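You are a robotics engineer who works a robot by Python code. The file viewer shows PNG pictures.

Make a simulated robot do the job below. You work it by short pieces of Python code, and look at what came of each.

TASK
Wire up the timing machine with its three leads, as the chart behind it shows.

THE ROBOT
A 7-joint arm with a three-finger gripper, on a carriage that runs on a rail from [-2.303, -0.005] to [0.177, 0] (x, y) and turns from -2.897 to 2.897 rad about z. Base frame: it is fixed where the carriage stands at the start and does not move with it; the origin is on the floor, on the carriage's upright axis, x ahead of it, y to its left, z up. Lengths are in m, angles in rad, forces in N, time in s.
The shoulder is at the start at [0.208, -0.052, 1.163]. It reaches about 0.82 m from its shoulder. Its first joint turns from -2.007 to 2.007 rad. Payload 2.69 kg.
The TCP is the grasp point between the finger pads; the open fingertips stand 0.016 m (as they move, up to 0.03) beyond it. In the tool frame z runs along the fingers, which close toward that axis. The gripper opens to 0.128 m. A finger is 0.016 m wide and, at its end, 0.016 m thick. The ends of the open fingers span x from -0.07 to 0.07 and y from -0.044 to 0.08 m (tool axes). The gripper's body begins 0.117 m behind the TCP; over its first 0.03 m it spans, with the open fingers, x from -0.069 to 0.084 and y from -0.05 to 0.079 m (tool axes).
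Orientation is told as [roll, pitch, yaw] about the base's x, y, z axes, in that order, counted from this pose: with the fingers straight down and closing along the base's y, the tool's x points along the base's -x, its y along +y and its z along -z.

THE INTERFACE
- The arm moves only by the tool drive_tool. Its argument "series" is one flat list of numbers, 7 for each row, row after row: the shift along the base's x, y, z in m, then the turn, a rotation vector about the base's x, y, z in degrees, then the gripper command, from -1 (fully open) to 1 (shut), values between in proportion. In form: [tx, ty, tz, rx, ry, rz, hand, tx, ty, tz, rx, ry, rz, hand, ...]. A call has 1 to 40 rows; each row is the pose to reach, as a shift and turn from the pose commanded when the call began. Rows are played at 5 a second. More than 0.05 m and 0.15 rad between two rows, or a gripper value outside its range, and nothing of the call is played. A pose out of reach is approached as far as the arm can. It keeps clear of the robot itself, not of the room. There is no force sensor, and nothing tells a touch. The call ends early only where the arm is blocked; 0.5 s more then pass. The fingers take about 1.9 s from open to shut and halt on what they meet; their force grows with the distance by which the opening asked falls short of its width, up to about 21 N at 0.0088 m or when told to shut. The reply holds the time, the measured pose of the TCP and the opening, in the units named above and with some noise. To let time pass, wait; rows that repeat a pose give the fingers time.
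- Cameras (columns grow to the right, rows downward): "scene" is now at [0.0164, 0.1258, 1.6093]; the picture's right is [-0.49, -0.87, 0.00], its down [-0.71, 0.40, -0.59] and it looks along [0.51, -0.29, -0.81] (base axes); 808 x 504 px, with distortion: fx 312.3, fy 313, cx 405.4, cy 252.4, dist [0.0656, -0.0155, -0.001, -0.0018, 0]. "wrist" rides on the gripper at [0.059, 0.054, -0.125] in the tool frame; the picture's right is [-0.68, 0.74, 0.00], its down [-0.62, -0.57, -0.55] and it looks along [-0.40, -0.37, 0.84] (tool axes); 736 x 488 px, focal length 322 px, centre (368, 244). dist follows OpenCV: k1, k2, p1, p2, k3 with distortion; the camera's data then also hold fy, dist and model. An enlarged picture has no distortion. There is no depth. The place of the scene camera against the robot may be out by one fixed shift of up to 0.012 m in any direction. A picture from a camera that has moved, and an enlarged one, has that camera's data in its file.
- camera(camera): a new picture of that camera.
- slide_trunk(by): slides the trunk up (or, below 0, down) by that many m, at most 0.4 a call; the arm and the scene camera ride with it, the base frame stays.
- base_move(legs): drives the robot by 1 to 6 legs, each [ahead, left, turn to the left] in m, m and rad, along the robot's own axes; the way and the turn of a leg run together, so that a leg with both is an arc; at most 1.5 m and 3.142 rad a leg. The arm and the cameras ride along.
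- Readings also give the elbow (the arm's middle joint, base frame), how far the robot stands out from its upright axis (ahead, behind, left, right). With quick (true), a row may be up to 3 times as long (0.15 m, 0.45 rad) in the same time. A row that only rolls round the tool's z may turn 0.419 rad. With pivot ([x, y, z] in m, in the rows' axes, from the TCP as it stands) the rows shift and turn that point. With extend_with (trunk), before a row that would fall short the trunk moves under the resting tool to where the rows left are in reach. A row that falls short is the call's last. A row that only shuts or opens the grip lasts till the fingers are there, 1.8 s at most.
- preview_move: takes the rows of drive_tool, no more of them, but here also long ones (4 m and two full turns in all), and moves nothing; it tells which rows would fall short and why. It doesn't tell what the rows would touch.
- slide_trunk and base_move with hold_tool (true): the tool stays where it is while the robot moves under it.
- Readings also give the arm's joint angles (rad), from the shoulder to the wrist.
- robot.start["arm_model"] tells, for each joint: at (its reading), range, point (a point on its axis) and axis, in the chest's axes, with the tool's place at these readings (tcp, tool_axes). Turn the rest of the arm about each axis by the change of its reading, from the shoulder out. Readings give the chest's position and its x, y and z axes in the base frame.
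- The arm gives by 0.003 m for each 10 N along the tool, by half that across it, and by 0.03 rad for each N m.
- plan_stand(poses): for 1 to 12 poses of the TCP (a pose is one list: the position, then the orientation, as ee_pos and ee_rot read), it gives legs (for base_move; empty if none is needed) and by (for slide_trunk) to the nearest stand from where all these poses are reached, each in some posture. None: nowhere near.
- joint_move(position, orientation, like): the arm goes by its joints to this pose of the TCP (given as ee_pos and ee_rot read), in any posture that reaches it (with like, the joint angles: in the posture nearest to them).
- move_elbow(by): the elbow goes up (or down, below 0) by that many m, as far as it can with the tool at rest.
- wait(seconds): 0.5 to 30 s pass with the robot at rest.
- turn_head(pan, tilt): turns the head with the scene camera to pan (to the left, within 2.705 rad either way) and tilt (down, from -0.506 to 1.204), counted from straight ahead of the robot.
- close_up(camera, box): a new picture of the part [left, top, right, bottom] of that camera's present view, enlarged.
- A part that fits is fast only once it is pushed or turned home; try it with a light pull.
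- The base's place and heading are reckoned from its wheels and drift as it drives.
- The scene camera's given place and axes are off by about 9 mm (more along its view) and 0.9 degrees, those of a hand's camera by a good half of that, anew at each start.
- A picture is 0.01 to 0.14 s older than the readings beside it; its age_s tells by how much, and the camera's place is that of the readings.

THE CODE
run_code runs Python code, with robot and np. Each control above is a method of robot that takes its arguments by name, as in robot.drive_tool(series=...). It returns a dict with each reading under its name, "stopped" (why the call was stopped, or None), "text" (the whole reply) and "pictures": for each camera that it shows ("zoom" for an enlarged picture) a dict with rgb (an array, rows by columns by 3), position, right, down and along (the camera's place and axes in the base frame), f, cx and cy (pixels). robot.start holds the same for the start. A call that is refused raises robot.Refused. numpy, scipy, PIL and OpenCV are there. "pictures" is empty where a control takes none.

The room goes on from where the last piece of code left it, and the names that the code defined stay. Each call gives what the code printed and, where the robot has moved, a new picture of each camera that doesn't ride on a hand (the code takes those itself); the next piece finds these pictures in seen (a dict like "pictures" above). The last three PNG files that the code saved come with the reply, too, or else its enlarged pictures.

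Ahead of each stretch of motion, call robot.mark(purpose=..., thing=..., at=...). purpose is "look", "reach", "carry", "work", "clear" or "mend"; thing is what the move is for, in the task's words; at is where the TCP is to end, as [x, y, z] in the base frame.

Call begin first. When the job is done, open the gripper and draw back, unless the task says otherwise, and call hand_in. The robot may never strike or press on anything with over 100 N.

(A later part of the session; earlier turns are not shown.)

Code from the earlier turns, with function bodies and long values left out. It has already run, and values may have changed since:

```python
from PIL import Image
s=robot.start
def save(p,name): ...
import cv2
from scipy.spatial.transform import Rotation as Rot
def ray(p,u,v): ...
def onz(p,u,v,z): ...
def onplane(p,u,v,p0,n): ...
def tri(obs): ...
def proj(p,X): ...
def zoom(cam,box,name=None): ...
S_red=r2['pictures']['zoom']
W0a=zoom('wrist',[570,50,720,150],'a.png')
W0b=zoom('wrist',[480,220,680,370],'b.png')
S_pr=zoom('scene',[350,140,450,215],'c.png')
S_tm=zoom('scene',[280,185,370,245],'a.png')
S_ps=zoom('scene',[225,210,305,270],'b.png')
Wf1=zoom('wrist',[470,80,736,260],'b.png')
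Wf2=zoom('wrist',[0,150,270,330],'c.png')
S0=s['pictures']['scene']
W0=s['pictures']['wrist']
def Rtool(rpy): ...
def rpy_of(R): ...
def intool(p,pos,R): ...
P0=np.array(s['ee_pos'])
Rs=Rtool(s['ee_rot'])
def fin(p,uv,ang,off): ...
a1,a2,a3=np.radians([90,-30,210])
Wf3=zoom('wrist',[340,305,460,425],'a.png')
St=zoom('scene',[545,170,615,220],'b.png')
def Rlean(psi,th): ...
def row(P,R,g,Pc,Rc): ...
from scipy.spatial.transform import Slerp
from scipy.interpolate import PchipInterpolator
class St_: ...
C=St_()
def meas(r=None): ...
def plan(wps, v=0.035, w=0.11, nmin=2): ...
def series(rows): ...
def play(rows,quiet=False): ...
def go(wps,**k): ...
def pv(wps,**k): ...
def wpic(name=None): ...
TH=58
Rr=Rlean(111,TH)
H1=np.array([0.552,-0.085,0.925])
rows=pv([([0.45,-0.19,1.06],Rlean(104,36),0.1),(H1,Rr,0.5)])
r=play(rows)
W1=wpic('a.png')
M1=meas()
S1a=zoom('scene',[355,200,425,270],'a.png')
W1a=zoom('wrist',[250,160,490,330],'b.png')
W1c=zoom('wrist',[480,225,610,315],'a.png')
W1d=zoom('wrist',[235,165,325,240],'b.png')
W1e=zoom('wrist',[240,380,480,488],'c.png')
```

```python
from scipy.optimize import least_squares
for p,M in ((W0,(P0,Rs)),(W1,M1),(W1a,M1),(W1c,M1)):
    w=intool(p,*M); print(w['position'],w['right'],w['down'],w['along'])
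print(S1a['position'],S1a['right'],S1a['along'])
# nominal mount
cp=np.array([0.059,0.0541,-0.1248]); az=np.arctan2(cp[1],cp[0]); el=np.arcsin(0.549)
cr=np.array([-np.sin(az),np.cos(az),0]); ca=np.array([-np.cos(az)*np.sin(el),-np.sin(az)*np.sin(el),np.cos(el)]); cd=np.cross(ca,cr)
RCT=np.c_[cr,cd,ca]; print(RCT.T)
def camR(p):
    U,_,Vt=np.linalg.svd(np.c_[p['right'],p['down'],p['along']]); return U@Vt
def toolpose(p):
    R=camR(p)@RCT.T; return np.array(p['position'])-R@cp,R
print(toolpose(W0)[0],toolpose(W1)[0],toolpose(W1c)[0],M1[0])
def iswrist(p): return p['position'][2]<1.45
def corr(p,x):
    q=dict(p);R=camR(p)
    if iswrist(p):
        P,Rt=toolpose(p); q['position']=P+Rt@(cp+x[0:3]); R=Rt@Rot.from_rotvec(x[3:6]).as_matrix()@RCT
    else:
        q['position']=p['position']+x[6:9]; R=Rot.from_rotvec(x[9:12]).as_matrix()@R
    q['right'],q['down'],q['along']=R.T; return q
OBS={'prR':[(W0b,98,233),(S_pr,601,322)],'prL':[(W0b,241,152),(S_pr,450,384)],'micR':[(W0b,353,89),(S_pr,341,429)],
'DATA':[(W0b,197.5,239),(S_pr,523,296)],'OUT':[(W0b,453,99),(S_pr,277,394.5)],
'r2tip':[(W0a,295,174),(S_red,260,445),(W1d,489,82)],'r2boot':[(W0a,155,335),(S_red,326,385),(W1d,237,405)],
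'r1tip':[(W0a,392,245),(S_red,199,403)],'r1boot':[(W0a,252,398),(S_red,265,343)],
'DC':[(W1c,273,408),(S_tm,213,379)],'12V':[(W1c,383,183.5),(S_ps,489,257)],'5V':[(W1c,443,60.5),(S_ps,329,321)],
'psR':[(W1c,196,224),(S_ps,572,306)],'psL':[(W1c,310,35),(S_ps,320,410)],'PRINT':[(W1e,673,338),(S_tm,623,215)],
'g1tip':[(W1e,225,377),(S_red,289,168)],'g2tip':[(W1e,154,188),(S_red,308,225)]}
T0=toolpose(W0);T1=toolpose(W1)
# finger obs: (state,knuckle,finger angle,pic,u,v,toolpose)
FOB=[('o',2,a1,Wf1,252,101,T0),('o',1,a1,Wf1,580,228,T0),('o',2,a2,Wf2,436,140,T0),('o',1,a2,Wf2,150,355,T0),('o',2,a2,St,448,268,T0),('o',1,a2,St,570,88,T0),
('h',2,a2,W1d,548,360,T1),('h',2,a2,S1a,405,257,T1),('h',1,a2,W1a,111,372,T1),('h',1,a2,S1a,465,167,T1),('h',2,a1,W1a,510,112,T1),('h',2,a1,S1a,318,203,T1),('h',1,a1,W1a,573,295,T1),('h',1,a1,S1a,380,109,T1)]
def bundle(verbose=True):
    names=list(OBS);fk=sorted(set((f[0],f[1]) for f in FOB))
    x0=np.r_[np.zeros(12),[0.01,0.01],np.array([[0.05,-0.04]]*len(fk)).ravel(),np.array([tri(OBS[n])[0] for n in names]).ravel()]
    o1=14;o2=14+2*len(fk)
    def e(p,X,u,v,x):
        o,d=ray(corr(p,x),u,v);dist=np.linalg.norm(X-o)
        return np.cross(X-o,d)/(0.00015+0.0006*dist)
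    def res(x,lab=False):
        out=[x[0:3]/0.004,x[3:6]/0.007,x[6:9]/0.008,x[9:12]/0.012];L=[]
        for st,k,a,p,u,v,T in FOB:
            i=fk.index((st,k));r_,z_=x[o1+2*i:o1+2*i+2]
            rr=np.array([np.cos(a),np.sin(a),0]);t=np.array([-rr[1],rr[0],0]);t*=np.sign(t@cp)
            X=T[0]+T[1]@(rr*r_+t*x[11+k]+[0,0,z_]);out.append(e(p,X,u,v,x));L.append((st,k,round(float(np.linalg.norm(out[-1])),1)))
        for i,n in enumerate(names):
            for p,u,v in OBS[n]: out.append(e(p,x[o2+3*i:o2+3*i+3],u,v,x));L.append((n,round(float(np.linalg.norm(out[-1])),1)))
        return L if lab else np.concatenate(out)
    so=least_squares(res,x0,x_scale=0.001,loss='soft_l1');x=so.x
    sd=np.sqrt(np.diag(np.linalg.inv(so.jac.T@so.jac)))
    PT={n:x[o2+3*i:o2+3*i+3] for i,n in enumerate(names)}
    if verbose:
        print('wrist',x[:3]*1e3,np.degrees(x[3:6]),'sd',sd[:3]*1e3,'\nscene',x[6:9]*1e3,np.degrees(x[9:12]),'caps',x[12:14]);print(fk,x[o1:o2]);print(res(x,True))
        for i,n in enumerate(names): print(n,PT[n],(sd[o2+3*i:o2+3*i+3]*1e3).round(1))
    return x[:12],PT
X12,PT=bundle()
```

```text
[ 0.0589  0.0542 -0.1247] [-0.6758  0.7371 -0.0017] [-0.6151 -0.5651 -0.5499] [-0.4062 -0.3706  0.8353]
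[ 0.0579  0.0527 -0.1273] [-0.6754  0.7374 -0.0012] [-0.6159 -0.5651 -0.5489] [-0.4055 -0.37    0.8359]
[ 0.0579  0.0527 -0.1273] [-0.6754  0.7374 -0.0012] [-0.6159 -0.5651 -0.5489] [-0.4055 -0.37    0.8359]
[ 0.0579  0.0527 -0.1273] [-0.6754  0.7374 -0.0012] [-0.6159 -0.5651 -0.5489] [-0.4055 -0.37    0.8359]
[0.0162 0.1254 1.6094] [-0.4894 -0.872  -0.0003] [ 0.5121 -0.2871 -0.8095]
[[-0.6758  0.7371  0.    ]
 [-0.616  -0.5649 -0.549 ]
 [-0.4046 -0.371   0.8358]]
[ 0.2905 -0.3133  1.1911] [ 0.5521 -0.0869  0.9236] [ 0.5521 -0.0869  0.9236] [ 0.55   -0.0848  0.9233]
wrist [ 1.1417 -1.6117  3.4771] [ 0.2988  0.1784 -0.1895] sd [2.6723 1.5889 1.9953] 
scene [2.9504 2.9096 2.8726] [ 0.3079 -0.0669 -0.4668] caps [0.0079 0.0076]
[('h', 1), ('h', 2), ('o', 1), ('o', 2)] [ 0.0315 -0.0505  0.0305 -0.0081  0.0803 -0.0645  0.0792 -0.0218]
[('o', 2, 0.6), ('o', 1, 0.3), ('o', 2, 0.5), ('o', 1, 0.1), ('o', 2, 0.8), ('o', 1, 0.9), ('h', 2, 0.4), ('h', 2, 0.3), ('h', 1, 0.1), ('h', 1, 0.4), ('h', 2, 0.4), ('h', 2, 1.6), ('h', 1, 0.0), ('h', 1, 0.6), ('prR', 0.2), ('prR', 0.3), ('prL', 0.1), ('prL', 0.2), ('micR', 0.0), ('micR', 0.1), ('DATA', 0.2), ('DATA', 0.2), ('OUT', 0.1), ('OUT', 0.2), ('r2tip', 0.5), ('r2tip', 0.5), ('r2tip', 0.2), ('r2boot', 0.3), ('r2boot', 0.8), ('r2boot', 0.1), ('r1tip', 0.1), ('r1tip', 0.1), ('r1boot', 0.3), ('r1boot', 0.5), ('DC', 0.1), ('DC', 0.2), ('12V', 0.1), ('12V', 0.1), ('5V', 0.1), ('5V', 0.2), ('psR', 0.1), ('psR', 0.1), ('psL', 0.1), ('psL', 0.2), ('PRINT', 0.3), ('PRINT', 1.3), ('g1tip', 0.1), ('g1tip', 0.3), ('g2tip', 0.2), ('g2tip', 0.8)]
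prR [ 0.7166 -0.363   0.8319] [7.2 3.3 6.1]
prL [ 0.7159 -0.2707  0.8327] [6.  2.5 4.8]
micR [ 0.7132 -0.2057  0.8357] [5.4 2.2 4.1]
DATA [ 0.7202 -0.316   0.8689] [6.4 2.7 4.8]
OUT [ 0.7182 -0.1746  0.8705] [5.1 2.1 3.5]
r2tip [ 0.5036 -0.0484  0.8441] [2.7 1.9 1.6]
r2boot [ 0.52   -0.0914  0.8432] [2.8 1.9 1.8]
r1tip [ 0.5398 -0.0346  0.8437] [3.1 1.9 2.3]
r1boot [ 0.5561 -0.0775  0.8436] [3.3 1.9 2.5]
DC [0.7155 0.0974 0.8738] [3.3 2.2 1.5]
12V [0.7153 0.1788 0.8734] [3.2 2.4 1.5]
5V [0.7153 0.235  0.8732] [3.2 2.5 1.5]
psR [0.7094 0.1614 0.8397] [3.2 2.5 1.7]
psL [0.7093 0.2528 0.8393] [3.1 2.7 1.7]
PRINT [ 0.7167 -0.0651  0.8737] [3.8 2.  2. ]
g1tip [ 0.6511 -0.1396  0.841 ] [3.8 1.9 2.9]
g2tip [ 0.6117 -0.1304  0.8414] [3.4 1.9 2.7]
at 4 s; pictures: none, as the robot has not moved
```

```python
FEET=['prR','prL','micR','psR','psL']
def bundle(verbose=True,show=None):
    names=list(OBS);fk=sorted(set((f[0],f[1]) for f in FOB))
    x0=np.r_[np.zeros(12),[0.008,0.008],np.array([[0.05,-0.04]]*len(fk)).ravel(),np.array([tri(OBS[n])[0] for n in names]).ravel()]
    o1=14;o2=14+2*len(fk)
    RAW={}
    def cam(p,x,cache):
        if id(p) not in RAW: RAW[id(p)]=(camR(p),toolpose(p) if iswrist(p) else None)
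        R,T=RAW[id(p)]
        if T is not None: return T[0]+T[1]@(cp+x[0:3]),T[1]@cache[0]
        return p['position']+x[6:9],cache[1]@R
    def e(p,X,u,v,x,cache):
        o,R=cam(p,x,cache);d=np.array([(u-p['cx'])/p['f'],(v-p['cy'])/p['f'],1]);d=R@d/np.linalg.norm(d);dist=np.linalg.norm(X-o)
        return np.cross(X-o,d)/(0.00015+0.0006*dist)
    def res(x,lab=False):
        cache=(Rot.from_rotvec(x[3:6]).as_matrix()@RCT,Rot.from_rotvec(x[9:12]).as_matrix())
        out=[x[0:3]/0.004,x[3:6]/0.007,x[6:9]/0.008,x[9:12]/0.012];L=[]
        F={k:x[o1+2*i:o1+2*i+2] for i,k in enumerate(fk)};P={n:x[o2+3*i:o2+3*i+3] for i,n in enumerate(names)}
        for st,k,a,p,u,v,T in FOB:
            r_,z_=F[(st,k)]
            rr=np.array([np.cos(a),np.sin(a),0]);t=np.array([-rr[1],rr[0],0]);t*=np.sign(t@cp)
            X=T[0]+T[1]@(rr*r_+t*x[11+k]+[0,0,z_]);out.append(e(p,X,u,v,x,cache));L.append((st,k,round(float(np.linalg.norm(out[-1])),1)))
        for n in names:
            for p,u,v in OBS[n]: out.append(e(p,P[n],u,v,x,cache));L.append((n,round(float(np.linalg.norm(out[-1])),1)))
        zf=np.array([P[n][2] for n in FEET]);out.append((zf-zf.mean())/0.0004)
        zs=np.array([P[n][2] for n in ('DC','12V','5V','PRINT','OUT','DATA')]);out.append((zs-zs.mean())/0.001)
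        out.append([(F[('o',2)][0]-F[('h',2)][0]-0.048)/0.0003])
        return L if lab else np.concatenate(out)
    so=least_squares(res,x0,x_scale=0.001,loss='soft_l1');x=so.x
    sd=np.sqrt(np.diag(np.linalg.inv(so.jac.T@so.jac)))
    PT={n:x[o2+3*i:o2+3*i+3] for i,n in enumerate(names)}
    if verbose:
        print('wrist',x[:3]*1e3,np.degrees(x[3:6]),'sd',sd[:3]*1e3,'\nscene',x[6:9]*1e3,np.degrees(x[9:12]),'caps',x[12:14]);print(fk,x[o1:o2]);print([l for l in res(x,True) if l[-1]>1.2])
        for i,n in enumerate(names):
            if show is None or n in show: print(n,PT[n],(sd[o2+3*i:o2+3*i+3]*1e3).round(1))
    return x[:12],PT
X12,PT=bundle()
def cz(p): return corr(p,X12)
q=intool(cz(S1a),*T1)
print('half f2 tip',fin(q,(338,329),a2,0),'edges',fin(q,(325,315),a2,0),fin(q,(358,332),a2,0),'f1 tip',fin(q,(258,284),a1,0))
q=intool(cz(St),*T0); print('open f2 tip',fin(q,(322,378),a2,0))
def overlay(p,pts,name,col=(255,255,0)):
    im=p['rgb'].copy()
    for X in pts:
        u,v=proj(cz(p),X)
        if abs(u)<5000 and abs(v)<5000: cv2.circle(im,(int(round(u*8)),int(round(v*8))),10,col,-1,cv2.LINE_AA,3)
    Image.fromarray(im).save(name)
def rings(T,R,zs,rad=0.008):
    out=[]
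    for a in (a1,a2,a3):
        for z in zs:
            for b in np.linspace(0,2*np.pi,24,endpoint=False): out.append(T[0]+T[1]@np.array([R*np.cos(a)+rad*np.cos(b),R*np.sin(a)+rad*np.sin(b),z]))
    return out
overlay(W1a,rings(T1,0.024,[0.03]),'a.png');overlay(S1a,rings(T1,0.024,[0.03]),'b.png');overlay(St,rings(T0,0.072,[0.016]),'c.png')
```

```text
wrist [ 3.4399 -0.6222  4.7047] [ 0.3233  0.0042 -0.2044] sd [2.6278 1.5289 1.8659] 
scene [3.4154 9.2145 0.6702] [-0.0082 -0.0846 -0.8265] caps [0.0106 0.01  ]
[('h', 1), ('h', 2), ('o', 1), ('o', 2)] [ 0.0328 -0.0502  0.0317 -0.0081  0.081  -0.0639  0.0799 -0.0215]
[('h', 2, 2.1)]
prR [ 0.7064 -0.36    0.8414] [4.4 2.7 1.5]
prL [ 0.7066 -0.2693  0.8414] [4.3 2.2 1.5]
micR [ 0.7066 -0.2054  0.8414] [4.2 1.9 1.5]
DATA [ 0.7122 -0.3143  0.8755] [4.4 2.4 1.6]
OUT [ 0.712  -0.1746  0.8754] [4.2 1.7 1.6]
r2tip [ 0.5017 -0.0485  0.8455] [2.8 1.5 1.3]
r2boot [ 0.5178 -0.0914  0.845 ] [2.9 1.6 1.4]
r1tip [ 0.5371 -0.0351  0.846 ] [3.1 1.6 1.9]
r1boot [ 0.553  -0.0778  0.8463] [3.2 1.6 2. ]
DC [0.7123 0.0956 0.8756] [3.3 1.5 1.3]
12V [0.7124 0.1764 0.8753] [3.2 1.6 1.3]
5V [0.7124 0.2322 0.8751] [3.1 1.7 1.3]
psR [0.7066 0.1592 0.8415] [3.2 1.5 1.4]
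psL [0.7066 0.2497 0.8414] [3.1 1.8 1.5]
PRINT [ 0.7126 -0.066   0.8758] [3.6 1.3 1.3]
g1tip [ 0.6465 -0.1399  0.8449] [3.4 1.6 2. ]
g2tip [ 0.608  -0.1307  0.8447] [3.2 1.6 1.9]
half f2 tip (np.float64(0.0253), np.float64(0.0304)) edges (np.float64(0.018), np.float64(0.0284)) (np.float64(0.0326), np.float64(0.0272)) f1 tip (np.float64(0.0224), np.float64(0.0307))
open f2 tip (np.float64(0.0726), np.float64(0.0184))
at 4 s; pictures: a.png, b.png, c.png
```

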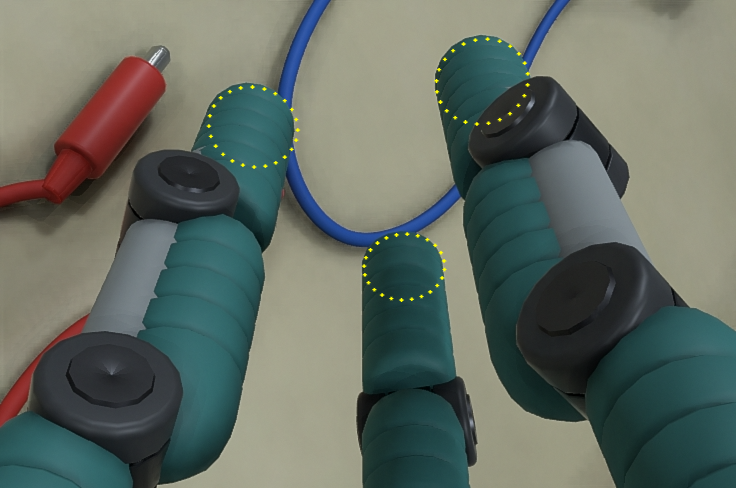

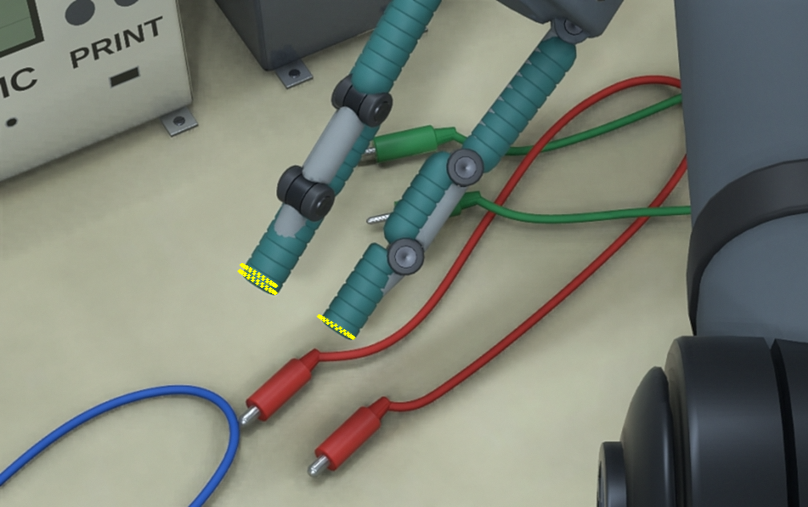

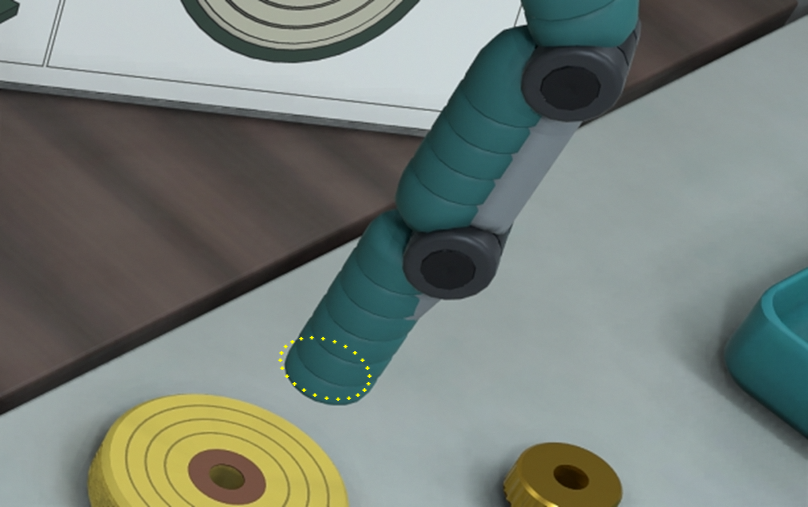

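```python
za=0.8455
def rep(p,d,z=za):
    o={k:onz(cz(p),*v,z) for k,v in d.items()}
    for k in o: print(' ',k,o[k])
    return o
o=rep(W0a,{'tip':(296,173),'front':(266,205),'rear':(182,302),'boot':(155,335),'tip1':(393,244),'front1':(362,275),'rear1':(280,367),'boot1':(252,398)})
print([np.linalg.norm(o[a]-o[b]) for a,b in (('tip','front'),('front','rear'),('rear','boot'),('tip1','front1'),('front1','rear1'))])
o2=rep(S1a,{'tip1':(243,424),'front1':(258,407),'rear1':(302,368),'boot1':(317,355),'tip':(310,474),'front':(326,457),'rear':(372,415),'boot':(387,403)})
# diameter
p=cz(W1d);A=ray(p,325,195)[1];B=ray(p,418,268)[1];print('dia',np.arccos(A@B)*np.linalg.norm(p['position']-(o['front']+o['rear'])/2))
Sw=zoom('scene',[370,115,490,215],'a.png')
def cyl(A,B,rad,n=3):
    ax=(B-A)/np.linalg.norm(B-A);u=np.cross(ax,[0,0,1.]);u/=np.linalg.norm(u);v=np.cross(ax,u)
    return [A+(B-A)*t+rad*(u*np.cos(b)+v*np.sin(b)) for t in np.linspace(0,1,n) for b in np.linspace(0,2*np.pi,24,endpoint=False)]
overlay(W1d,cyl(o['front'],o['rear'],0.0055,2)+cyl(o['front'],o['tip'],0.00275,2),'b.png')
```

```text
tip [ 0.5013 -0.0481  0.8455]
  front [ 0.504  -0.0567  0.8455]
  rear [ 0.5138 -0.0827  0.8455]
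  boot [ 0.5176 -0.0915  0.8455]
  tip1 [ 0.5374 -0.0345  0.8455]
  front1 [ 0.54   -0.0434  0.8455]
  rear1 [ 0.5502 -0.0686  0.8455]
  boot1 [ 0.5538 -0.0775  0.8455]
[np.float64(0.00906163494570227), np.float64(0.02772117735306948), np.float64(0.009650274497215065), np.float64(0.009225352320814367), np.float64(0.02717856485452562)]
  tip1 [ 0.5373 -0.0356  0.8455]
  front1 [ 0.5419 -0.0447  0.8455]
  rear1 [ 0.5506 -0.0695  0.8455]
  boot1 [ 0.5534 -0.078   0.8455]
  tip [ 0.5015 -0.0482  0.8455]
  front [ 0.5056 -0.0576  0.8455]
  rear [ 0.5146 -0.0835  0.8455]
  boot [ 0.5169 -0.0918  0.8455]
dia 0.011207060166088054
at 4 s; pictures: a.png, b.png
```

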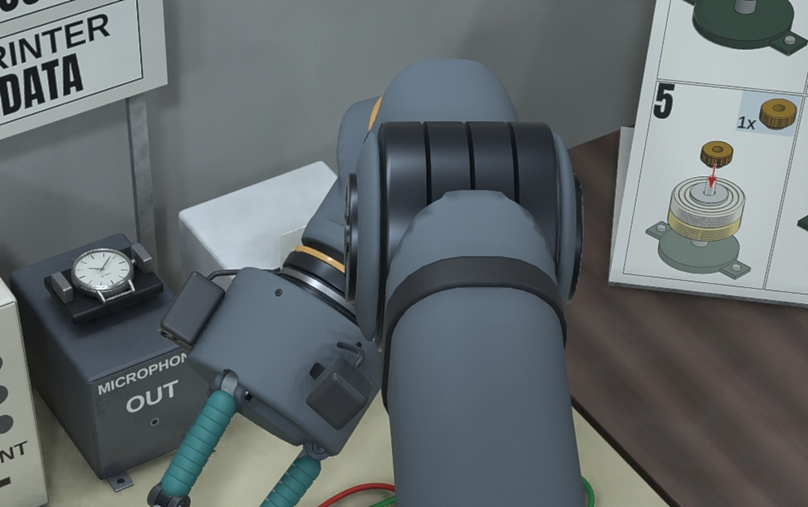

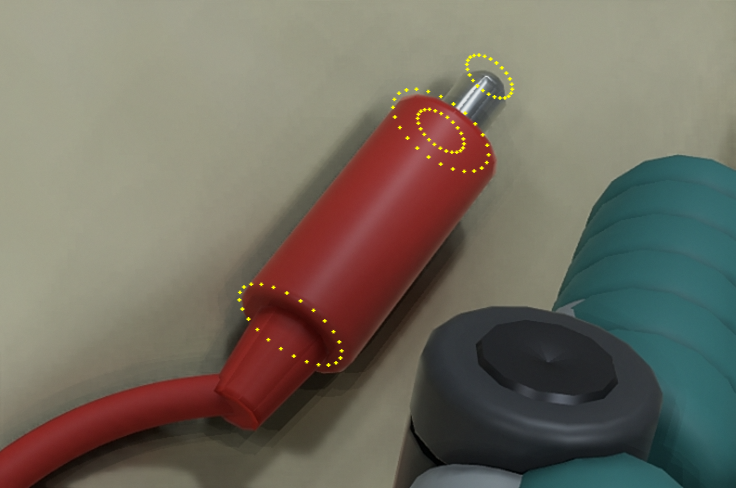

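```python
AM=s['arm_model']
def fk(q,r=None,full=False):
    r=r or C.last
    R=np.eye(3);t=np.zeros(3);pts=[]
    for i in range(7):
        a=np.array(AM['axis'][i]);a=a/np.linalg.norm(a);p=np.array(AM['point'][i])
        pts.append(R@p+t)
        Ri=Rot.from_rotvec(a*(q[i]-AM['at'][i])).as_matrix()
        t=R@(p-Ri@p)+t;R=R@Ri
    c=np.array(r['chest position'])
    if full: return np.array(pts)+c
    return R@np.array(AM['tcp'])+t+c,R@np.array(AM['tool_axes']).T
print(fk(C.last['joint angles'])[0])
r=robot.wait(seconds=0.5); C.last=r; print(r['ee_pos'],r['ee_rot'],r['joint angles'],r['opening'],fk(r['joint angles'])[0])
p=wpic(); print(toolpose(p)[0],rpy_of(toolpose(p)[1]))
```

```text
[ 0.5494 -0.0841  0.9228]
[0.5501, -0.0851, 0.9239] [1.011, -0.002, 0.367] [0.384, 0.14, 1.44, 0.784, -0.208, 2.215, -1.822] 0.0319 [ 0.5499 -0.0841  0.9231]
[ 0.5515 -0.0855  0.9242] [ 1.0115 -0.0011  0.365 ]
at 4 s; pictures: scene
```

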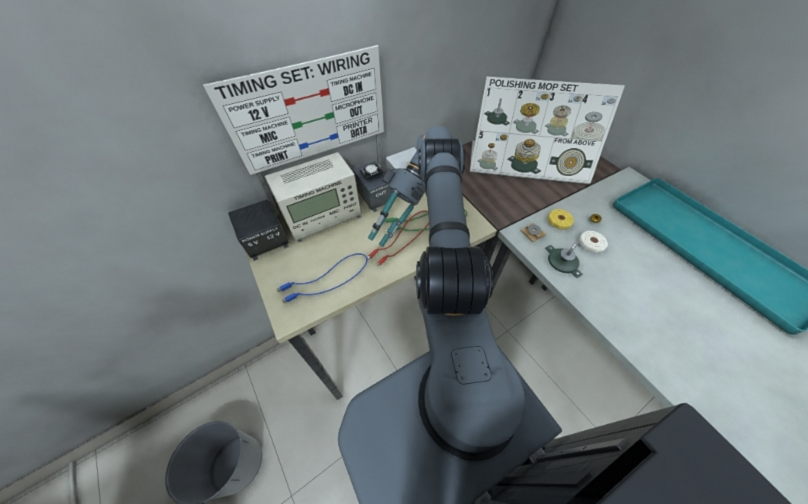

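```python
W1d2=zoom('wrist',[235,165,325,240]);W1c2=zoom('wrist',[480,225,610,315])
def shift(a,b,box):
    l,t,r_,bt=box;A=cv2.cvtColor(a['rgb'],cv2.COLOR_RGB2GRAY);B=cv2.cvtColor(b['rgb'],cv2.COLOR_RGB2GRAY)
    m=cv2.matchTemplate(B,A[t:bt,l:r_],cv2.TM_CCOEFF_NORMED);_,v,_,loc=cv2.minMaxLoc(m);return loc[0]-l,loc[1]-t,round(v,3)
print(shift(W1d,W1d2,(380,50,520,190)),shift(W1d,W1d2,(460,310,640,410)),shift(W1c,W1c2,(230,330,460,470)))
print(proj(cz(W1d2),PT['r2tip'])-proj(cz(W1d),PT['r2tip']),proj(cz(W1c2),PT['DC'])-proj(cz(W1c),PT['DC']))
print(toolpose(W1d2)[0],toolpose(W1c2)[0],W1d2['age_s'],W1d['age_s'],W1c['age_s'])
```

```text
(-1, -13, 0.994) (0, 0, 0.993) (-1, -3, 0.98)
[-7.1655  8.6105] [-3.0483  6.698 ]
[ 0.5515 -0.0855  0.9242] [ 0.5515 -0.0855  0.9242] 0.083 0.071 0.071
at 4 s; pictures: 036_zoom.png, 037_zoom.png
```

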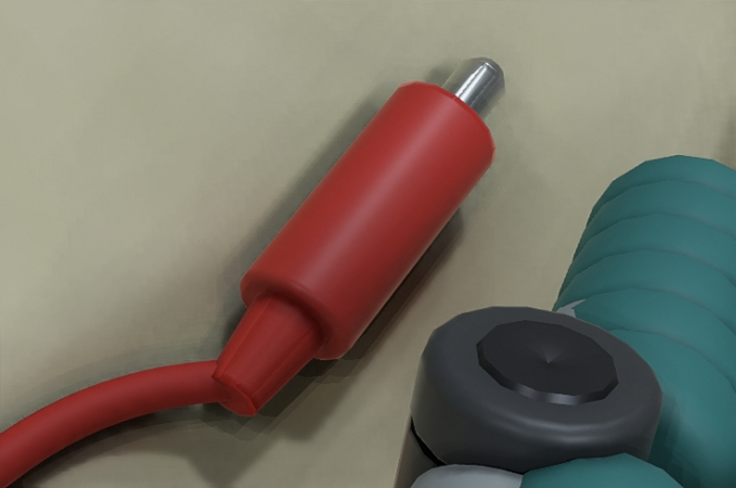

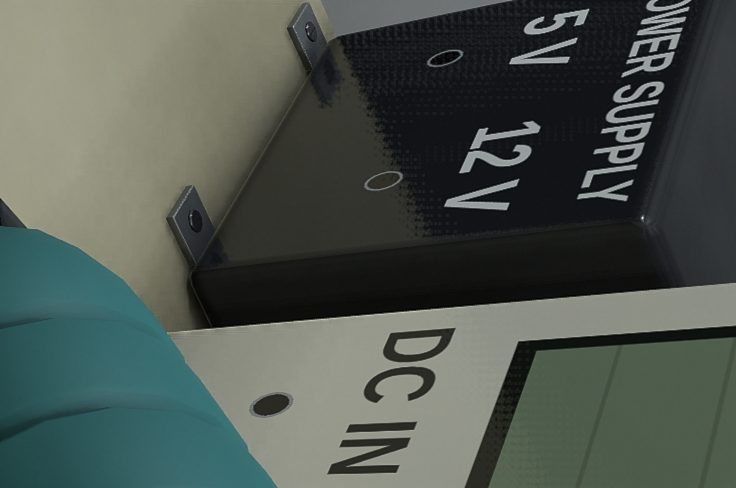

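```python
ZT=0.840
def ztip(R): return 0.031-(0.0663-np.sqrt(0.0667**2-(R+0.0088-0.04)**2))
def Etool(op): R=op/2+0.008; return np.array([0,-R/2,ztip(R)])
def gof(op): return 1-op/0.064
def tcpE(E,R,op): return np.array(E)-R@Etool(op)
def dirv(psi): return np.array([np.cos(np.radians(psi)),np.sin(np.radians(psi)),0])
def plan(wps,v=0.035,w=0.11,nmin=3,ease=0.9):
    Ps=[C.P]+[np.array(a[0],float) for a in wps];Rl=[C.R]+[a[1] for a in wps];gs=[C.g]+[a[2] for a in wps]
    d=[max(np.linalg.norm(Ps[i+1]-Ps[i])/(wps[i][3] if len(wps[i])>3 else v),Rot.from_matrix(Rl[i+1]@Rl[i].T).magnitude()/w,0.5) for i in range(len(wps))]
    t=np.r_[0,np.cumsum(d)]
    fp=PchipInterpolator(t,np.array(Ps)) if len(wps)>1 else (lambda u:Ps[0]+(Ps[1]-Ps[0])*u/t[-1])
    sl=Slerp(t,Rot.from_matrix(np.array(Rl)))
    n=max(nmin,int(np.ceil(t[-1]))+2)
    while True:
        sp=np.ones(n);sp[0]=0.5;sp[-1]=0.15;sp[-2]=min(sp[-2],0.6)
        u=np.clip(np.cumsum(sp)/sp.sum(),0,1)*t[-1]
        out=[(fp(x),sl(x).as_matrix(),float(np.interp(x,t,gs))) for x in u]
        al=[(C.P,C.R,C.g)]+out
        if all(np.linalg.norm(al[i+1][0]-al[i][0])<0.048 and Rot.from_matrix(al[i+1][1]@al[i][1].T).magnitude()<0.145 for i in range(n)): return out
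        n+=1
def hold_g(rows,g): return [(P,R,g) for P,R,_ in rows]
E=np.array([0.5403,-0.0440,0])-0.0175*dirv(110.8);E[2]=ZT+0.0125
Rr=Rlean(110.8,58)
Pg=tcpE(E,Rr,0.026);print(Pg,C.P)
rows=hold_g(plan([(Pg,Rr,gof(0.026))],v=0.02),gof(0.026))
robot.mark(purpose='reach',thing='red lead, first plug',at=[float(x) for x in Pg])
r=play(rows);M2=meas()
W2=wpic('a.png');print(toolpose(W2)[0])
W2a=zoom('wrist',[290,160,450,290],'b.png');S2=zoom('scene',[352,228,408,272],'c.png')
```

```text
[ 0.5538 -0.0794  0.8776] [ 0.552 -0.085  0.925]
t 5.5 stopped None pos [ 0.553  -0.0789  0.8775] err mm [-0.7583  0.5292 -0.1282] rot err deg [-0.03 -0.13  0.23] open 0.0259
  q [0.417, 0.084, 1.614, 0.586, -0.201, 2.231, -1.806] elbow [0.4545, -0.1989, 1.1352] chest [-0.0004, 0.0008, 1.1827]
[ 0.5529 -0.08    0.8781]
at 5 s; pictures: scene, a.png, b.png, c.png
```

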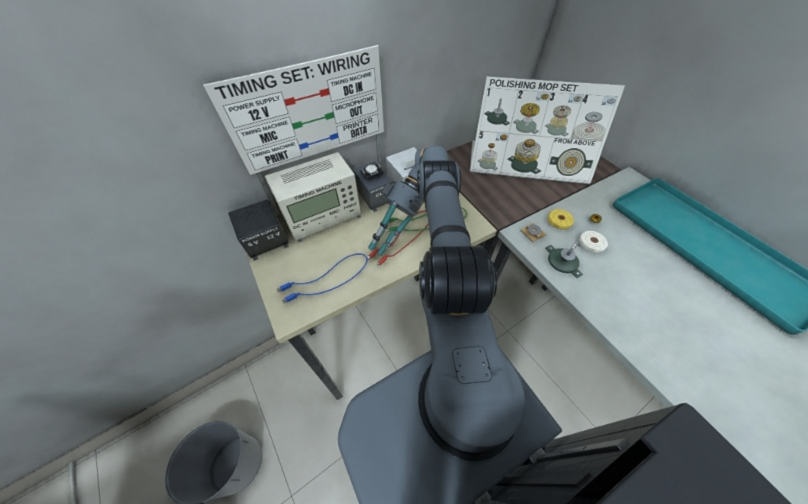

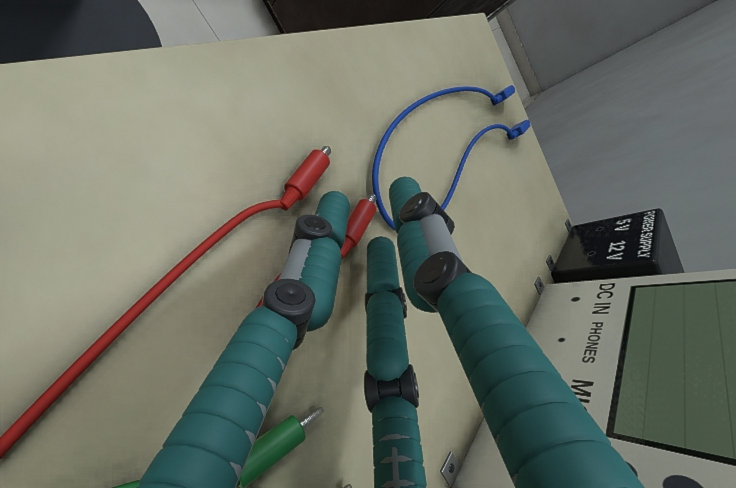

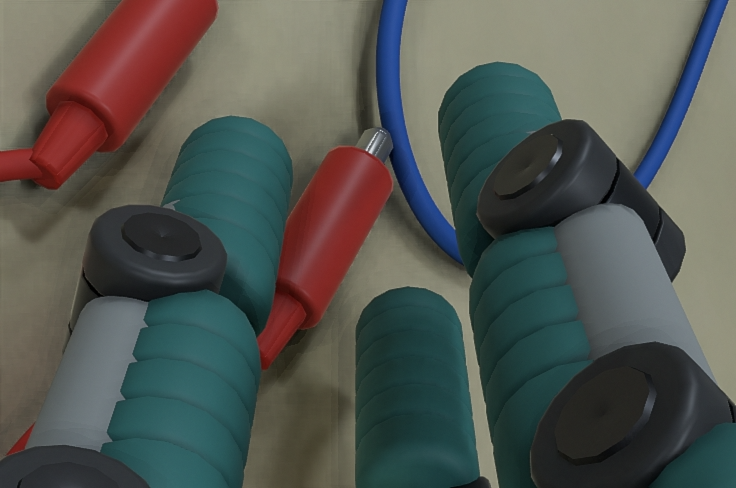

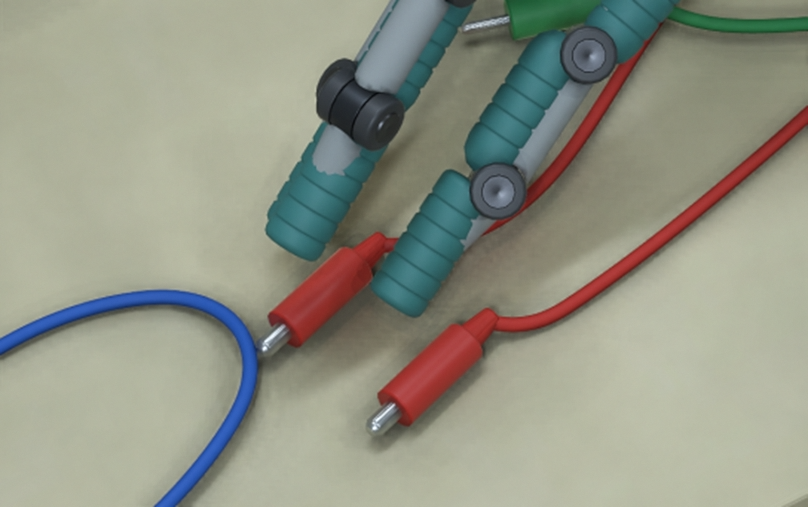

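```python
W2c=zoom('wrist',[515,205,665,355],'a.png');W2d=zoom('wrist',[265,135,385,220],'b.png');W2e=zoom('wrist',[470,75,560,150],'c.png')
```

```text
at 5 s; pictures: a.png, b.png, c.png
```

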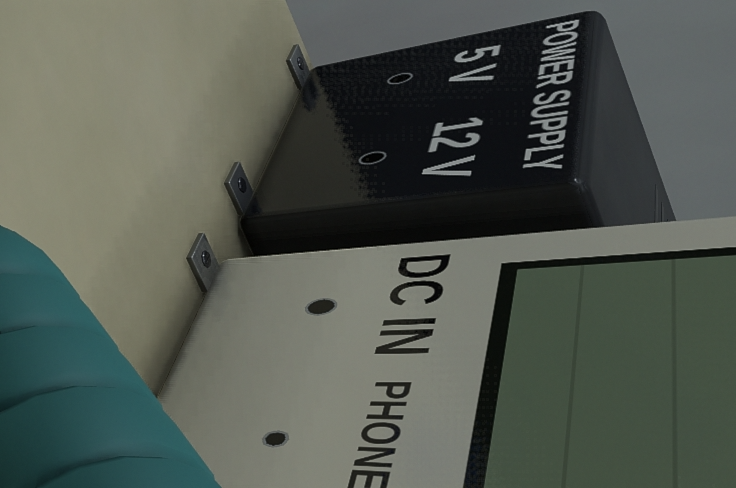

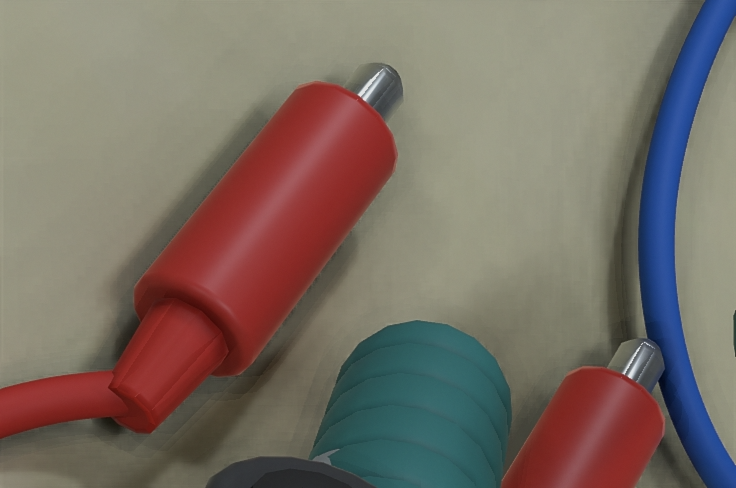

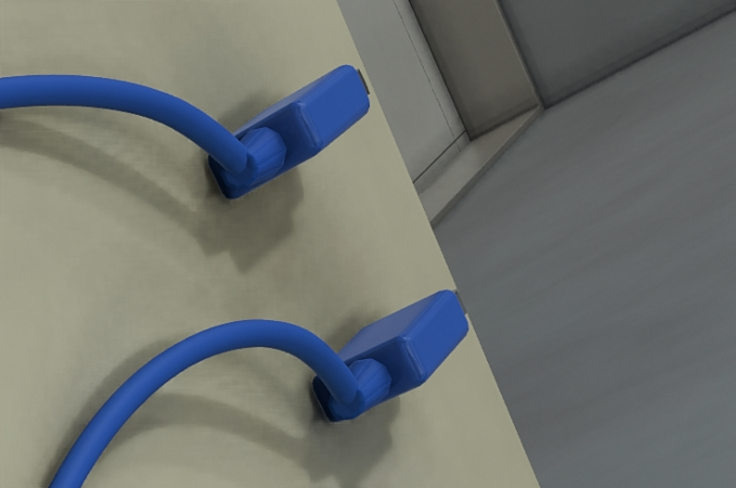

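```python
VIEWS={};VKEY={}
def addview(n,p,M,sig=0.0006):
    Pc,Rc=toolpose(p);P=0.7*M[0]+0.3*Pc;R=Rot.from_rotvec(0.5*Rot.from_matrix(Rc@M[1].T).as_rotvec()).as_matrix()@M[1]
    VIEWS[n]=(P,R,sig);VKEY[tuple(np.round(p['position'],4))]=n
addview('V0',W0,(P0,Rs));addview('V1',W1,M1,0.001);addview('V2',W2,M2)
def vof(p): return VKEY[tuple(np.round(p['position'],4))]
SP=np.array(S0['position'],float);SR=camR(S0)
FOB=[f[:6]+('V0' if f[0]=='o' else 'V1',) for f in FOB]
FOB+=[('g',2,a2,W2a,163,235,'V2'),('g',2,a2,S2,497,190,'V2'),('g',2,a1,W2a,527,165,'V2'),('g',2,a1,S2,387,124,'V2')]
OBS['DC'].append((W2c,321,307));OBS['12V'].append((W2c,372,158));OBS['5V'].append((W2c,399,78.5));OBS['psR'].append((W2c,241,186));OBS['psL'].append((W2c,300,64))
OBS['tmL']=[(W2c,205,260),(S_tm,193,469)];OBS['PH']=[(W2c,275,439),(S_tm,354,322)];FEET.append('tmL')
OBS['r2boot'].append((W2d,132,404));OBS['r2tip'].append((W2d,386,78));OBS['r1tip'].append((W2d,647,350))
SOCK=['DC','12V','5V','PRINT','OUT','DATA','PH']
SOL={}
def bundle(verbose=True,show=None):
    names=list(OBS);fk_=sorted(set((f[0],f[1]) for f in FOB));vn=list(VIEWS)
    x0=np.r_[SOL.get('x',np.zeros(12)),[0.01,0.01],np.array([[0.05,-0.04]]*len(fk_)).ravel(),np.array([SOL.get('P',{}).get(n,tri(OBS[n])[0]) for n in names]).ravel(),np.zeros(6*len(vn))]
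    o1=14;o2=14+2*len(fk_);o3=o2+3*len(names)
    def prep(p,u,v):
        d=np.array([(u-p['cx'])/p['f'],(v-p['cy'])/p['f'],1]);return (vn.index(vof(p)) if iswrist(p) else len(vn)),d/np.linalg.norm(d)
    ob=[(i,)+prep(*o) for i,n in enumerate(names) for o in OBS[n]]+[(len(names)+j,)+prep(*f[3:6]) for j,f in enumerate(FOB)]
    pi=np.array([o[0] for o in ob]);ci=np.array([o[1] for o in ob]);D=np.array([o[2] for o in ob])
    lab=[n for n in names for o in OBS[n]]+[f[:2] for f in FOB]
    VP=np.array([VIEWS[n][0] for n in vn]);VR=np.array([VIEWS[n][1] for n in vn]);VS=np.array([VIEWS[n][2] for n in vn])
    def res(x,out_=False):
        dv=x[o3:].reshape(-1,6);TP=VP+dv[:,:3];TR=Rot.from_rotvec(dv[:,3:]).as_matrix()@VR
        CP=np.r_[TP+TR@(cp+x[:3]),[SP+x[6:9]]];CR=np.r_[TR@Rot.from_rotvec(x[3:6]).as_matrix()@RCT,[Rot.from_rotvec(x[9:12]).as_matrix()@SR]]
        F={k:x[o1+2*i:o1+2*i+2] for i,k in enumerate(fk_)};PP=x[o2:o3].reshape(-1,3);P=dict(zip(names,PP));FX=[]
        for st,k,a,p,u,v,V in FOB:
            r_,z_=F[(st,k)];rr=np.array([np.cos(a),np.sin(a),0]);t=np.array([-rr[1],rr[0],0]);t*=np.sign(t@cp);j=vn.index(V)
            FX.append(TP[j]+TR[j]@(rr*r_+t*x[11+k]+[0,0,z_]))
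        V=np.r_[PP,FX][pi]-CP[ci];dd=np.einsum('nij,nj->ni',CR[ci],D)
        e=np.cross(V,dd)/(0.0001+0.0005*np.linalg.norm(V,axis=1))[:,None]
        zf=np.array([P[n][2] for n in FEET]);zs=np.array([P[n][2] for n in SOCK])
        if out_: return P,F,{n:(TP[i],TR[i]) for i,n in enumerate(vn)},[(l,int(c),round(float(np.linalg.norm(q)),1)) for l,c,q in zip(lab,ci,e) if np.linalg.norm(q)>1.8]
        return np.concatenate([x[0:3]/0.004,x[3:6]/0.007,x[6:9]/0.008,x[9:12]/0.012,e.ravel(),(dv[:,:3]/VS[:,None]).ravel(),dv[:,3:].ravel()/0.002,(zf-zf.mean())/0.0004,(zs-zs.mean())/0.001,[(F[('o',2)][0]-F[('h',2)][0]-0.048)/0.0003]])
    so=least_squares(res,x0,x_scale=0.001,loss='soft_l1');x=so.x
    sd=np.sqrt(np.diag(np.linalg.inv(so.jac.T@so.jac)))
    P,F,T,bad=res(x,True);SOL.update(x=x[:12].copy(),P=P,F=F,T=T)
    if verbose:
        print('wrist',x[:3]*1e3,np.degrees(x[3:6]),'sd',sd[:3]*1e3,'\nscene',x[6:9]*1e3,np.degrees(x[9:12]),'caps',x[12:14]);print(F);print('bad',bad)
        for i,n in enumerate(names):
            if show is None or n in show: print(n,P[n],(sd[o2+3*i:o2+3*i+3]*1e3).round(1))
        for n in vn[-3:]: print(n,T[n][0],(T[n][0]-VIEWS[n][0])*1e3)
def cz(p,T=None):
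    q=dict(p);x=SOL['x']
    if iswrist(p):
        if T is None:
            k=tuple(np.round(p['position'],4));T=SOL['T'][VKEY[k]] if VKEY.get(k) in SOL['T'] else toolpose(p)
        q['position']=T[0]+T[1]@(cp+x[:3]);R=T[1]@Rot.from_rotvec(x[3:6]).as_matrix()@RCT
    else: q['position']=SP+x[6:9];R=Rot.from_rotvec(x[9:12]).as_matrix()@SR
    q['right'],q['down'],q['along']=R.T;return q
bundle();PT=SOL['P'];T2=SOL['T']['V2']
print('E now',T2[0]+T2[1]@Etool(0.026))
d1=(PT['r1tip']-PT['r1boot']);d1/=np.linalg.norm(d1)
pts=cyl(PT['r1tip']-d1*0.009,PT['r1tip']-d1*0.037,0.0055,2)+rings(T2,0.021,[ztip(0.021)])
overlay(W2a,pts,'a.png');overlay(S2,pts,'b.png')
```

```text
wrist [5.0888 0.3518 2.8921] [ 0.2618  0.1172 -0.2155] sd [3.0518 1.7391 2.2313] 
scene [ 1.3823 10.5148  2.5179] [-0.0483  0.0064 -0.7778] caps [0.0122 0.0119]
{('g', 2): array([ 0.0295, -0.0099]), ('h', 1): array([ 0.0338, -0.0517]), ('h', 2): array([ 0.0327, -0.0097]), ('o', 1): array([ 0.0821, -0.0656]), ('o', 2): array([ 0.0809, -0.0233])}
bad [(('h', 2), 3, 3.0)]
prR [ 0.7033 -0.3585  0.8427] [4.8 2.7 1.9]
prL [ 0.7035 -0.2679  0.8426] [4.7 2.3 1.9]
micR [ 0.7035 -0.2039  0.8427] [4.6 2.  1.9]
DATA [ 0.7091 -0.3127  0.8769] [4.9 2.4 2. ]
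OUT [ 0.7088 -0.1732  0.8767] [4.7 1.9 1.9]
r2tip [ 0.4984 -0.0473  0.8472] [3.4 1.6 1.6]
r2boot [ 0.5145 -0.0902  0.8468] [3.5 1.6 1.7]
r1tip [ 0.5347 -0.0335  0.8469] [3.5 1.6 1.7]
r1boot [ 0.5499 -0.0765  0.8477] [3.7 1.7 2. ]
DC [0.7087 0.0969 0.8769] [4.2 1.7 1.7]
12V [0.7086 0.1777 0.8765] [4.2 1.9 1.7]
5V [0.7085 0.2335 0.8763] [4.1 2.1 1.7]
psR [0.7029 0.1604 0.8427] [4.1 1.9 1.8]
psL [0.7026 0.251  0.8426] [4.1 2.2 1.8]
PRINT [ 0.7091 -0.0646  0.8772] [4.3 1.6 1.8]
g1tip [ 0.6432 -0.1385  0.8464] [4.  1.7 2.2]
g2tip [ 0.6048 -0.1292  0.8462] [3.8 1.7 2.1]
tmL [0.7028 0.1161 0.8428] [4.1 1.8 1.8]
PH [0.7089 0.0431 0.877 ] [4.2 1.7 1.7]
V0 [ 0.2903 -0.3134  1.1909] [-0.011  -0.0043 -0.1562]
V1 [ 0.5505 -0.0841  0.9233] [-0.1236  1.3408 -0.1262]
V2 [ 0.553  -0.0796  0.8779] [ 0.0477 -0.3785  0.1918]
E now [ 0.5457 -0.0606  0.8527]
at 5 s; pictures: a.png, b.png
```

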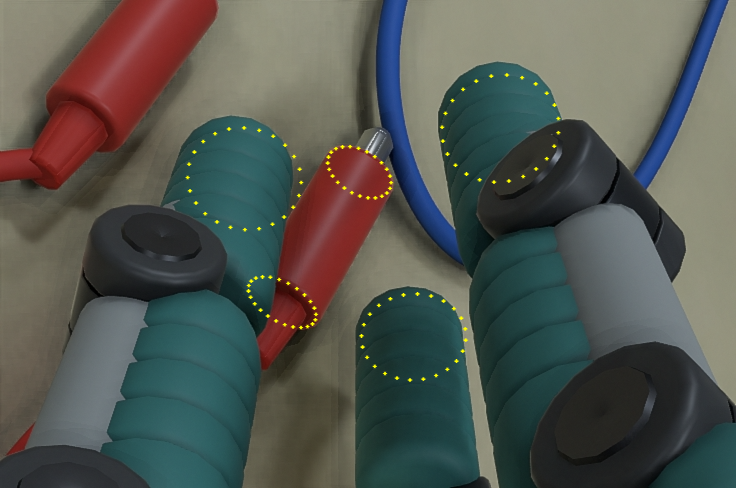

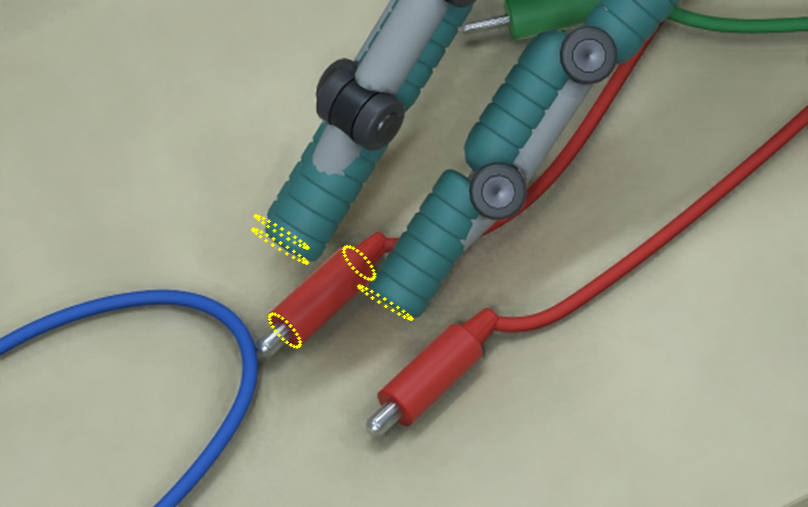

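```python
EDG=[('V2',0.021,a3,W2a,(356,340),(462,335)),('V2',0.021,a2,W2a,(178,160),(293,185)),('V2',0.021,a1,W2a,(439,115),(557,100)),
('V2',0.021,a2,S2,(388,255),(440,283)),('V2',0.021,a1,S2,(283,187),(337,215)),
('V1',0.024,a3,W1a,(362,280),(445,280)),('V1',0.024,a2,W1a,(207,115),(294,135)),('V1',0.024,a1,W1a,(435,80),(526,65)),
('V0',0.072,a3,Wf3,(307,110),(413,105)),('V0',0.072,a2,Wf2,(540,85),(625,165)),('V0',0.072,a1,Wf1,(100,186),(170,87))]
def teal(p):
    im=cv2.GaussianBlur(p['rgb'].astype(np.float32),(0,0),1.2);return (im[...,1]+im[...,2]-2*im[...,0])/(im.sum(2)+1)>0.25
def snap(p,A,B):
    m=teal(p);A=np.array(A,float);B=np.array(B,float);u=(B-A)/np.linalg.norm(B-A);out=[]
    for Q,sg in ((A,-1),(B,1)):
        t=-12
        while t<12 and m[int(round((Q+sg*u*t)[1])),int(round((Q+sg*u*t)[0]))]: t+=0.25
        out.append(tuple(Q+sg*u*t) if -11<t<12 else tuple(Q))
    return out
EDG=[e[:4]+tuple(snap(e[3],e[4],e[5])) for e in EDG]
import inspect
def bundle(verbose=True,show=None):
    names=list(OBS);fk_=sorted(set((f[0],f[1]) for f in FOB));vn=list(VIEWS)
    x0=np.r_[SOL.get('x',np.zeros(12)),[0.01,0.01],np.array([[0.05,-0.04]]*len(fk_)).ravel(),np.array([SOL.get('P',{}).get(n,tri(OBS[n])[0]) for n in names]).ravel(),np.zeros(6*len(vn))]
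    o1=14;o2=14+2*len(fk_);o3=o2+3*len(names)
    def prep(p,u,v):
        d=np.array([(u-p['cx'])/p['f'],(v-p['cy'])/p['f'],1]);return (vn.index(vof(p)) if iswrist(p) else len(vn)),d/np.linalg.norm(d)
    ob=[(i,)+prep(*o) for i,n in enumerate(names) for o in OBS[n]]+[(len(names)+j,)+prep(*f[3:6]) for j,f in enumerate(FOB)]
    pi=np.array([o[0] for o in ob]);ci=np.array([o[1] for o in ob]);D=np.array([o[2] for o in ob])
    ed=[(vn.index(V),R*np.array([np.cos(a),np.sin(a),0]),prep(p,*A)[0],prep(p,*A)[1],prep(p,*B)[1]) for V,R,a,p,A,B in EDG]
    lab=[n for n in names for o in OBS[n]]+[f[:2] for f in FOB]
    VP=np.array([VIEWS[n][0] for n in vn]);VR=np.array([VIEWS[n][1] for n in vn]);VS=np.array([VIEWS[n][2] for n in vn])
    def res(x,out_=False):
        dv=x[o3:].reshape(-1,6);TP=VP+dv[:,:3];TR=Rot.from_rotvec(dv[:,3:]).as_matrix()@VR
        CP=np.r_[TP+TR@(cp+x[:3]),[SP+x[6:9]]];CR=np.r_[TR@Rot.from_rotvec(x[3:6]).as_matrix()@RCT,[Rot.from_rotvec(x[9:12]).as_matrix()@SR]]
        F={k:x[o1+2*i:o1+2*i+2] for i,k in enumerate(fk_)};PP=x[o2:o3].reshape(-1,3);P=dict(zip(names,PP));FX=[]
        for st,k,a,p,u,v,V in FOB:
            r_,z_=F[(st,k)];rr=np.array([np.cos(a),np.sin(a),0]);t=np.array([-rr[1],rr[0],0]);t*=np.sign(t@cp);j=vn.index(V)
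            FX.append(TP[j]+TR[j]@(rr*r_+t*x[11+k]+[0,0,z_]))
        V=np.r_[PP,FX][pi]-CP[ci];dd=np.einsum('nij,nj->ni',CR[ci],D)
        e=np.cross(V,dd)/(0.0001+0.0005*np.linalg.norm(V,axis=1))[:,None]
        ee=[];ww=[]
        for j,c0,c,dA,dB in ed:
            w_=c0-TR[j].T@(CP[c]-TP[j]);ds=[]
            for d in (dA,dB):
                d=TR[j].T@CR[c]@d;ds.append((w_[0]*d[1]-w_[1]*d[0])/np.hypot(d[0],d[1]))
            ee.append((ds[0]+ds[1])/2/(0.0002 if c<len(vn) else 0.0004));ww.append(abs(ds[0]-ds[1]))
        zf=np.array([P[n][2] for n in FEET]);zs=np.array([P[n][2] for n in SOCK])
        if out_: return P,F,{n:(TP[i],TR[i]) for i,n in enumerate(vn)},([(l,int(c),round(float(np.linalg.norm(q)),1)) for l,c,q in zip(lab,ci,e) if np.linalg.norm(q)>1.8],np.round(ee,1),np.round(np.array(ww)*1e3,1))
        return np.concatenate([x[0:3]/0.004,x[3:6]/0.007,x[6:9]/0.008,x[9:12]/0.012,e.ravel(),ee,(dv[:,:3]/VS[:,None]).ravel(),dv[:,3:].ravel()/0.002,(zf-zf.mean())/0.0004,(zs-zs.mean())/0.001,[(F[('o',2)][0]-F[('h',2)][0]-0.048)/0.0003]])
    so=least_squares(res,x0,x_scale=0.001,loss='soft_l1');x=so.x
    sd=np.sqrt(np.diag(np.linalg.inv(so.jac.T@so.jac)))
    P,F,T,bad=res(x,True);SOL.update(x=x[:12].copy(),P=P,F=F,T=T)
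    if verbose:
        print('wrist',x[:3]*1e3,np.degrees(x[3:6]),'sd',sd[:3]*1e3,'\nscene',x[6:9]*1e3,np.degrees(x[9:12]),'caps',x[12:14]);print(F);print('bad',bad)
        for i,n in enumerate(names):
            if show is None or n in show: print(n,P[n],(sd[o2+3*i:o2+3*i+3]*1e3).round(1))
        for n in vn[-3:]: print(n,T[n][0],(T[n][0]-VIEWS[n][0])*1e3)
bundle();PT=SOL['P'];T2=SOL['T']['V2']
print('E now',T2[0]+T2[1]@Etool(0.026))
d1=(PT['r1tip']-PT['r1boot']);d1/=np.linalg.norm(d1)
pts=cyl(PT['r1tip']-d1*0.009,PT['r1tip']-d1*0.037,0.0055,2)+rings(T2,0.021,[ztip(0.021)])
overlay(W2a,pts,'a.png');overlay(S2,pts,'b.png')
```

```text
wrist [ 1.799  -1.5295  1.5919] [ 0.2896  0.1822 -0.2339] sd [0.3764 0.3371 1.7559] 
scene [3.8999 9.2207 4.2753] [-0.076   0.0689 -0.6629] caps [0.0092 0.0089]
{('g', 2): array([ 0.0276, -0.0115]), ('h', 1): array([ 0.0319, -0.0532]), ('h', 2): array([ 0.0309, -0.0113]), ('o', 1): array([ 0.0801, -0.0671]), ('o', 2): array([ 0.079 , -0.0249])}
bad ([('r2boot', 3, 2.1), (('h', 2), 3, 3.2)], array([-1.2, -0.6, -1.3,  0.2, -1.3,  0.3,  0.1, -3.7,  1.4,  1. ,  0.5]), array([14.3, 15.2, 14. , 14.8, 16.5, 15. , 15.1, 15.6, 15.7, 15.3, 15.3]))
prR [ 0.7083 -0.3605  0.8412] [2.1 2.  1.4]
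prL [ 0.7083 -0.2695  0.8412] [1.9 1.8 1.4]
micR [ 0.7082 -0.2054  0.8413] [1.8 1.7 1.4]
DATA [ 0.7141 -0.3146  0.8756] [2.1 1.8 1.6]
OUT [ 0.7135 -0.1744  0.8755] [1.8 1.6 1.5]
r2tip [ 0.5021 -0.0483  0.8463] [0.8 1.4 1.2]
r2boot [ 0.5182 -0.0914  0.8461] [0.8 1.4 1.3]
r1tip [ 0.5383 -0.0346  0.846 ] [0.9 1.4 1.3]
r1boot [ 0.5536 -0.0777  0.8469] [1.3 1.4 1.7]
DC [0.7125 0.0965 0.8757] [1.3 1.6 1.2]
12V [0.7124 0.1776 0.8752] [1.4 1.7 1.3]
5V [0.7123 0.2336 0.8749] [1.5 1.8 1.3]
psR [0.7066 0.1603 0.8414] [1.4 1.7 1.3]
psL [0.7063 0.251  0.8412] [1.5 1.9 1.3]
PRINT [ 0.7131 -0.0653  0.8761] [1.5 1.5 1.4]
g1tip [ 0.6468 -0.1395  0.8458] [1.5 1.5 1.9]
g2tip [ 0.6084 -0.1303  0.8456] [1.2 1.4 1.8]
tmL [0.7066 0.1158 0.8415] [1.4 1.7 1.3]
PH [0.7127 0.0426 0.8758] [1.4 1.6 1.3]
V0 [ 0.2903 -0.3133  1.1908] [ 0.0013  0.1004 -0.283 ]
V1 [ 0.5505 -0.0843  0.9234] [-0.1319  1.1121  0.0563]
V2 [ 0.553  -0.0798  0.8779] [ 0.0261 -0.5384  0.2297]
E now [ 0.5457 -0.0607  0.8528]
at 5 s; pictures: a.png, b.png
```

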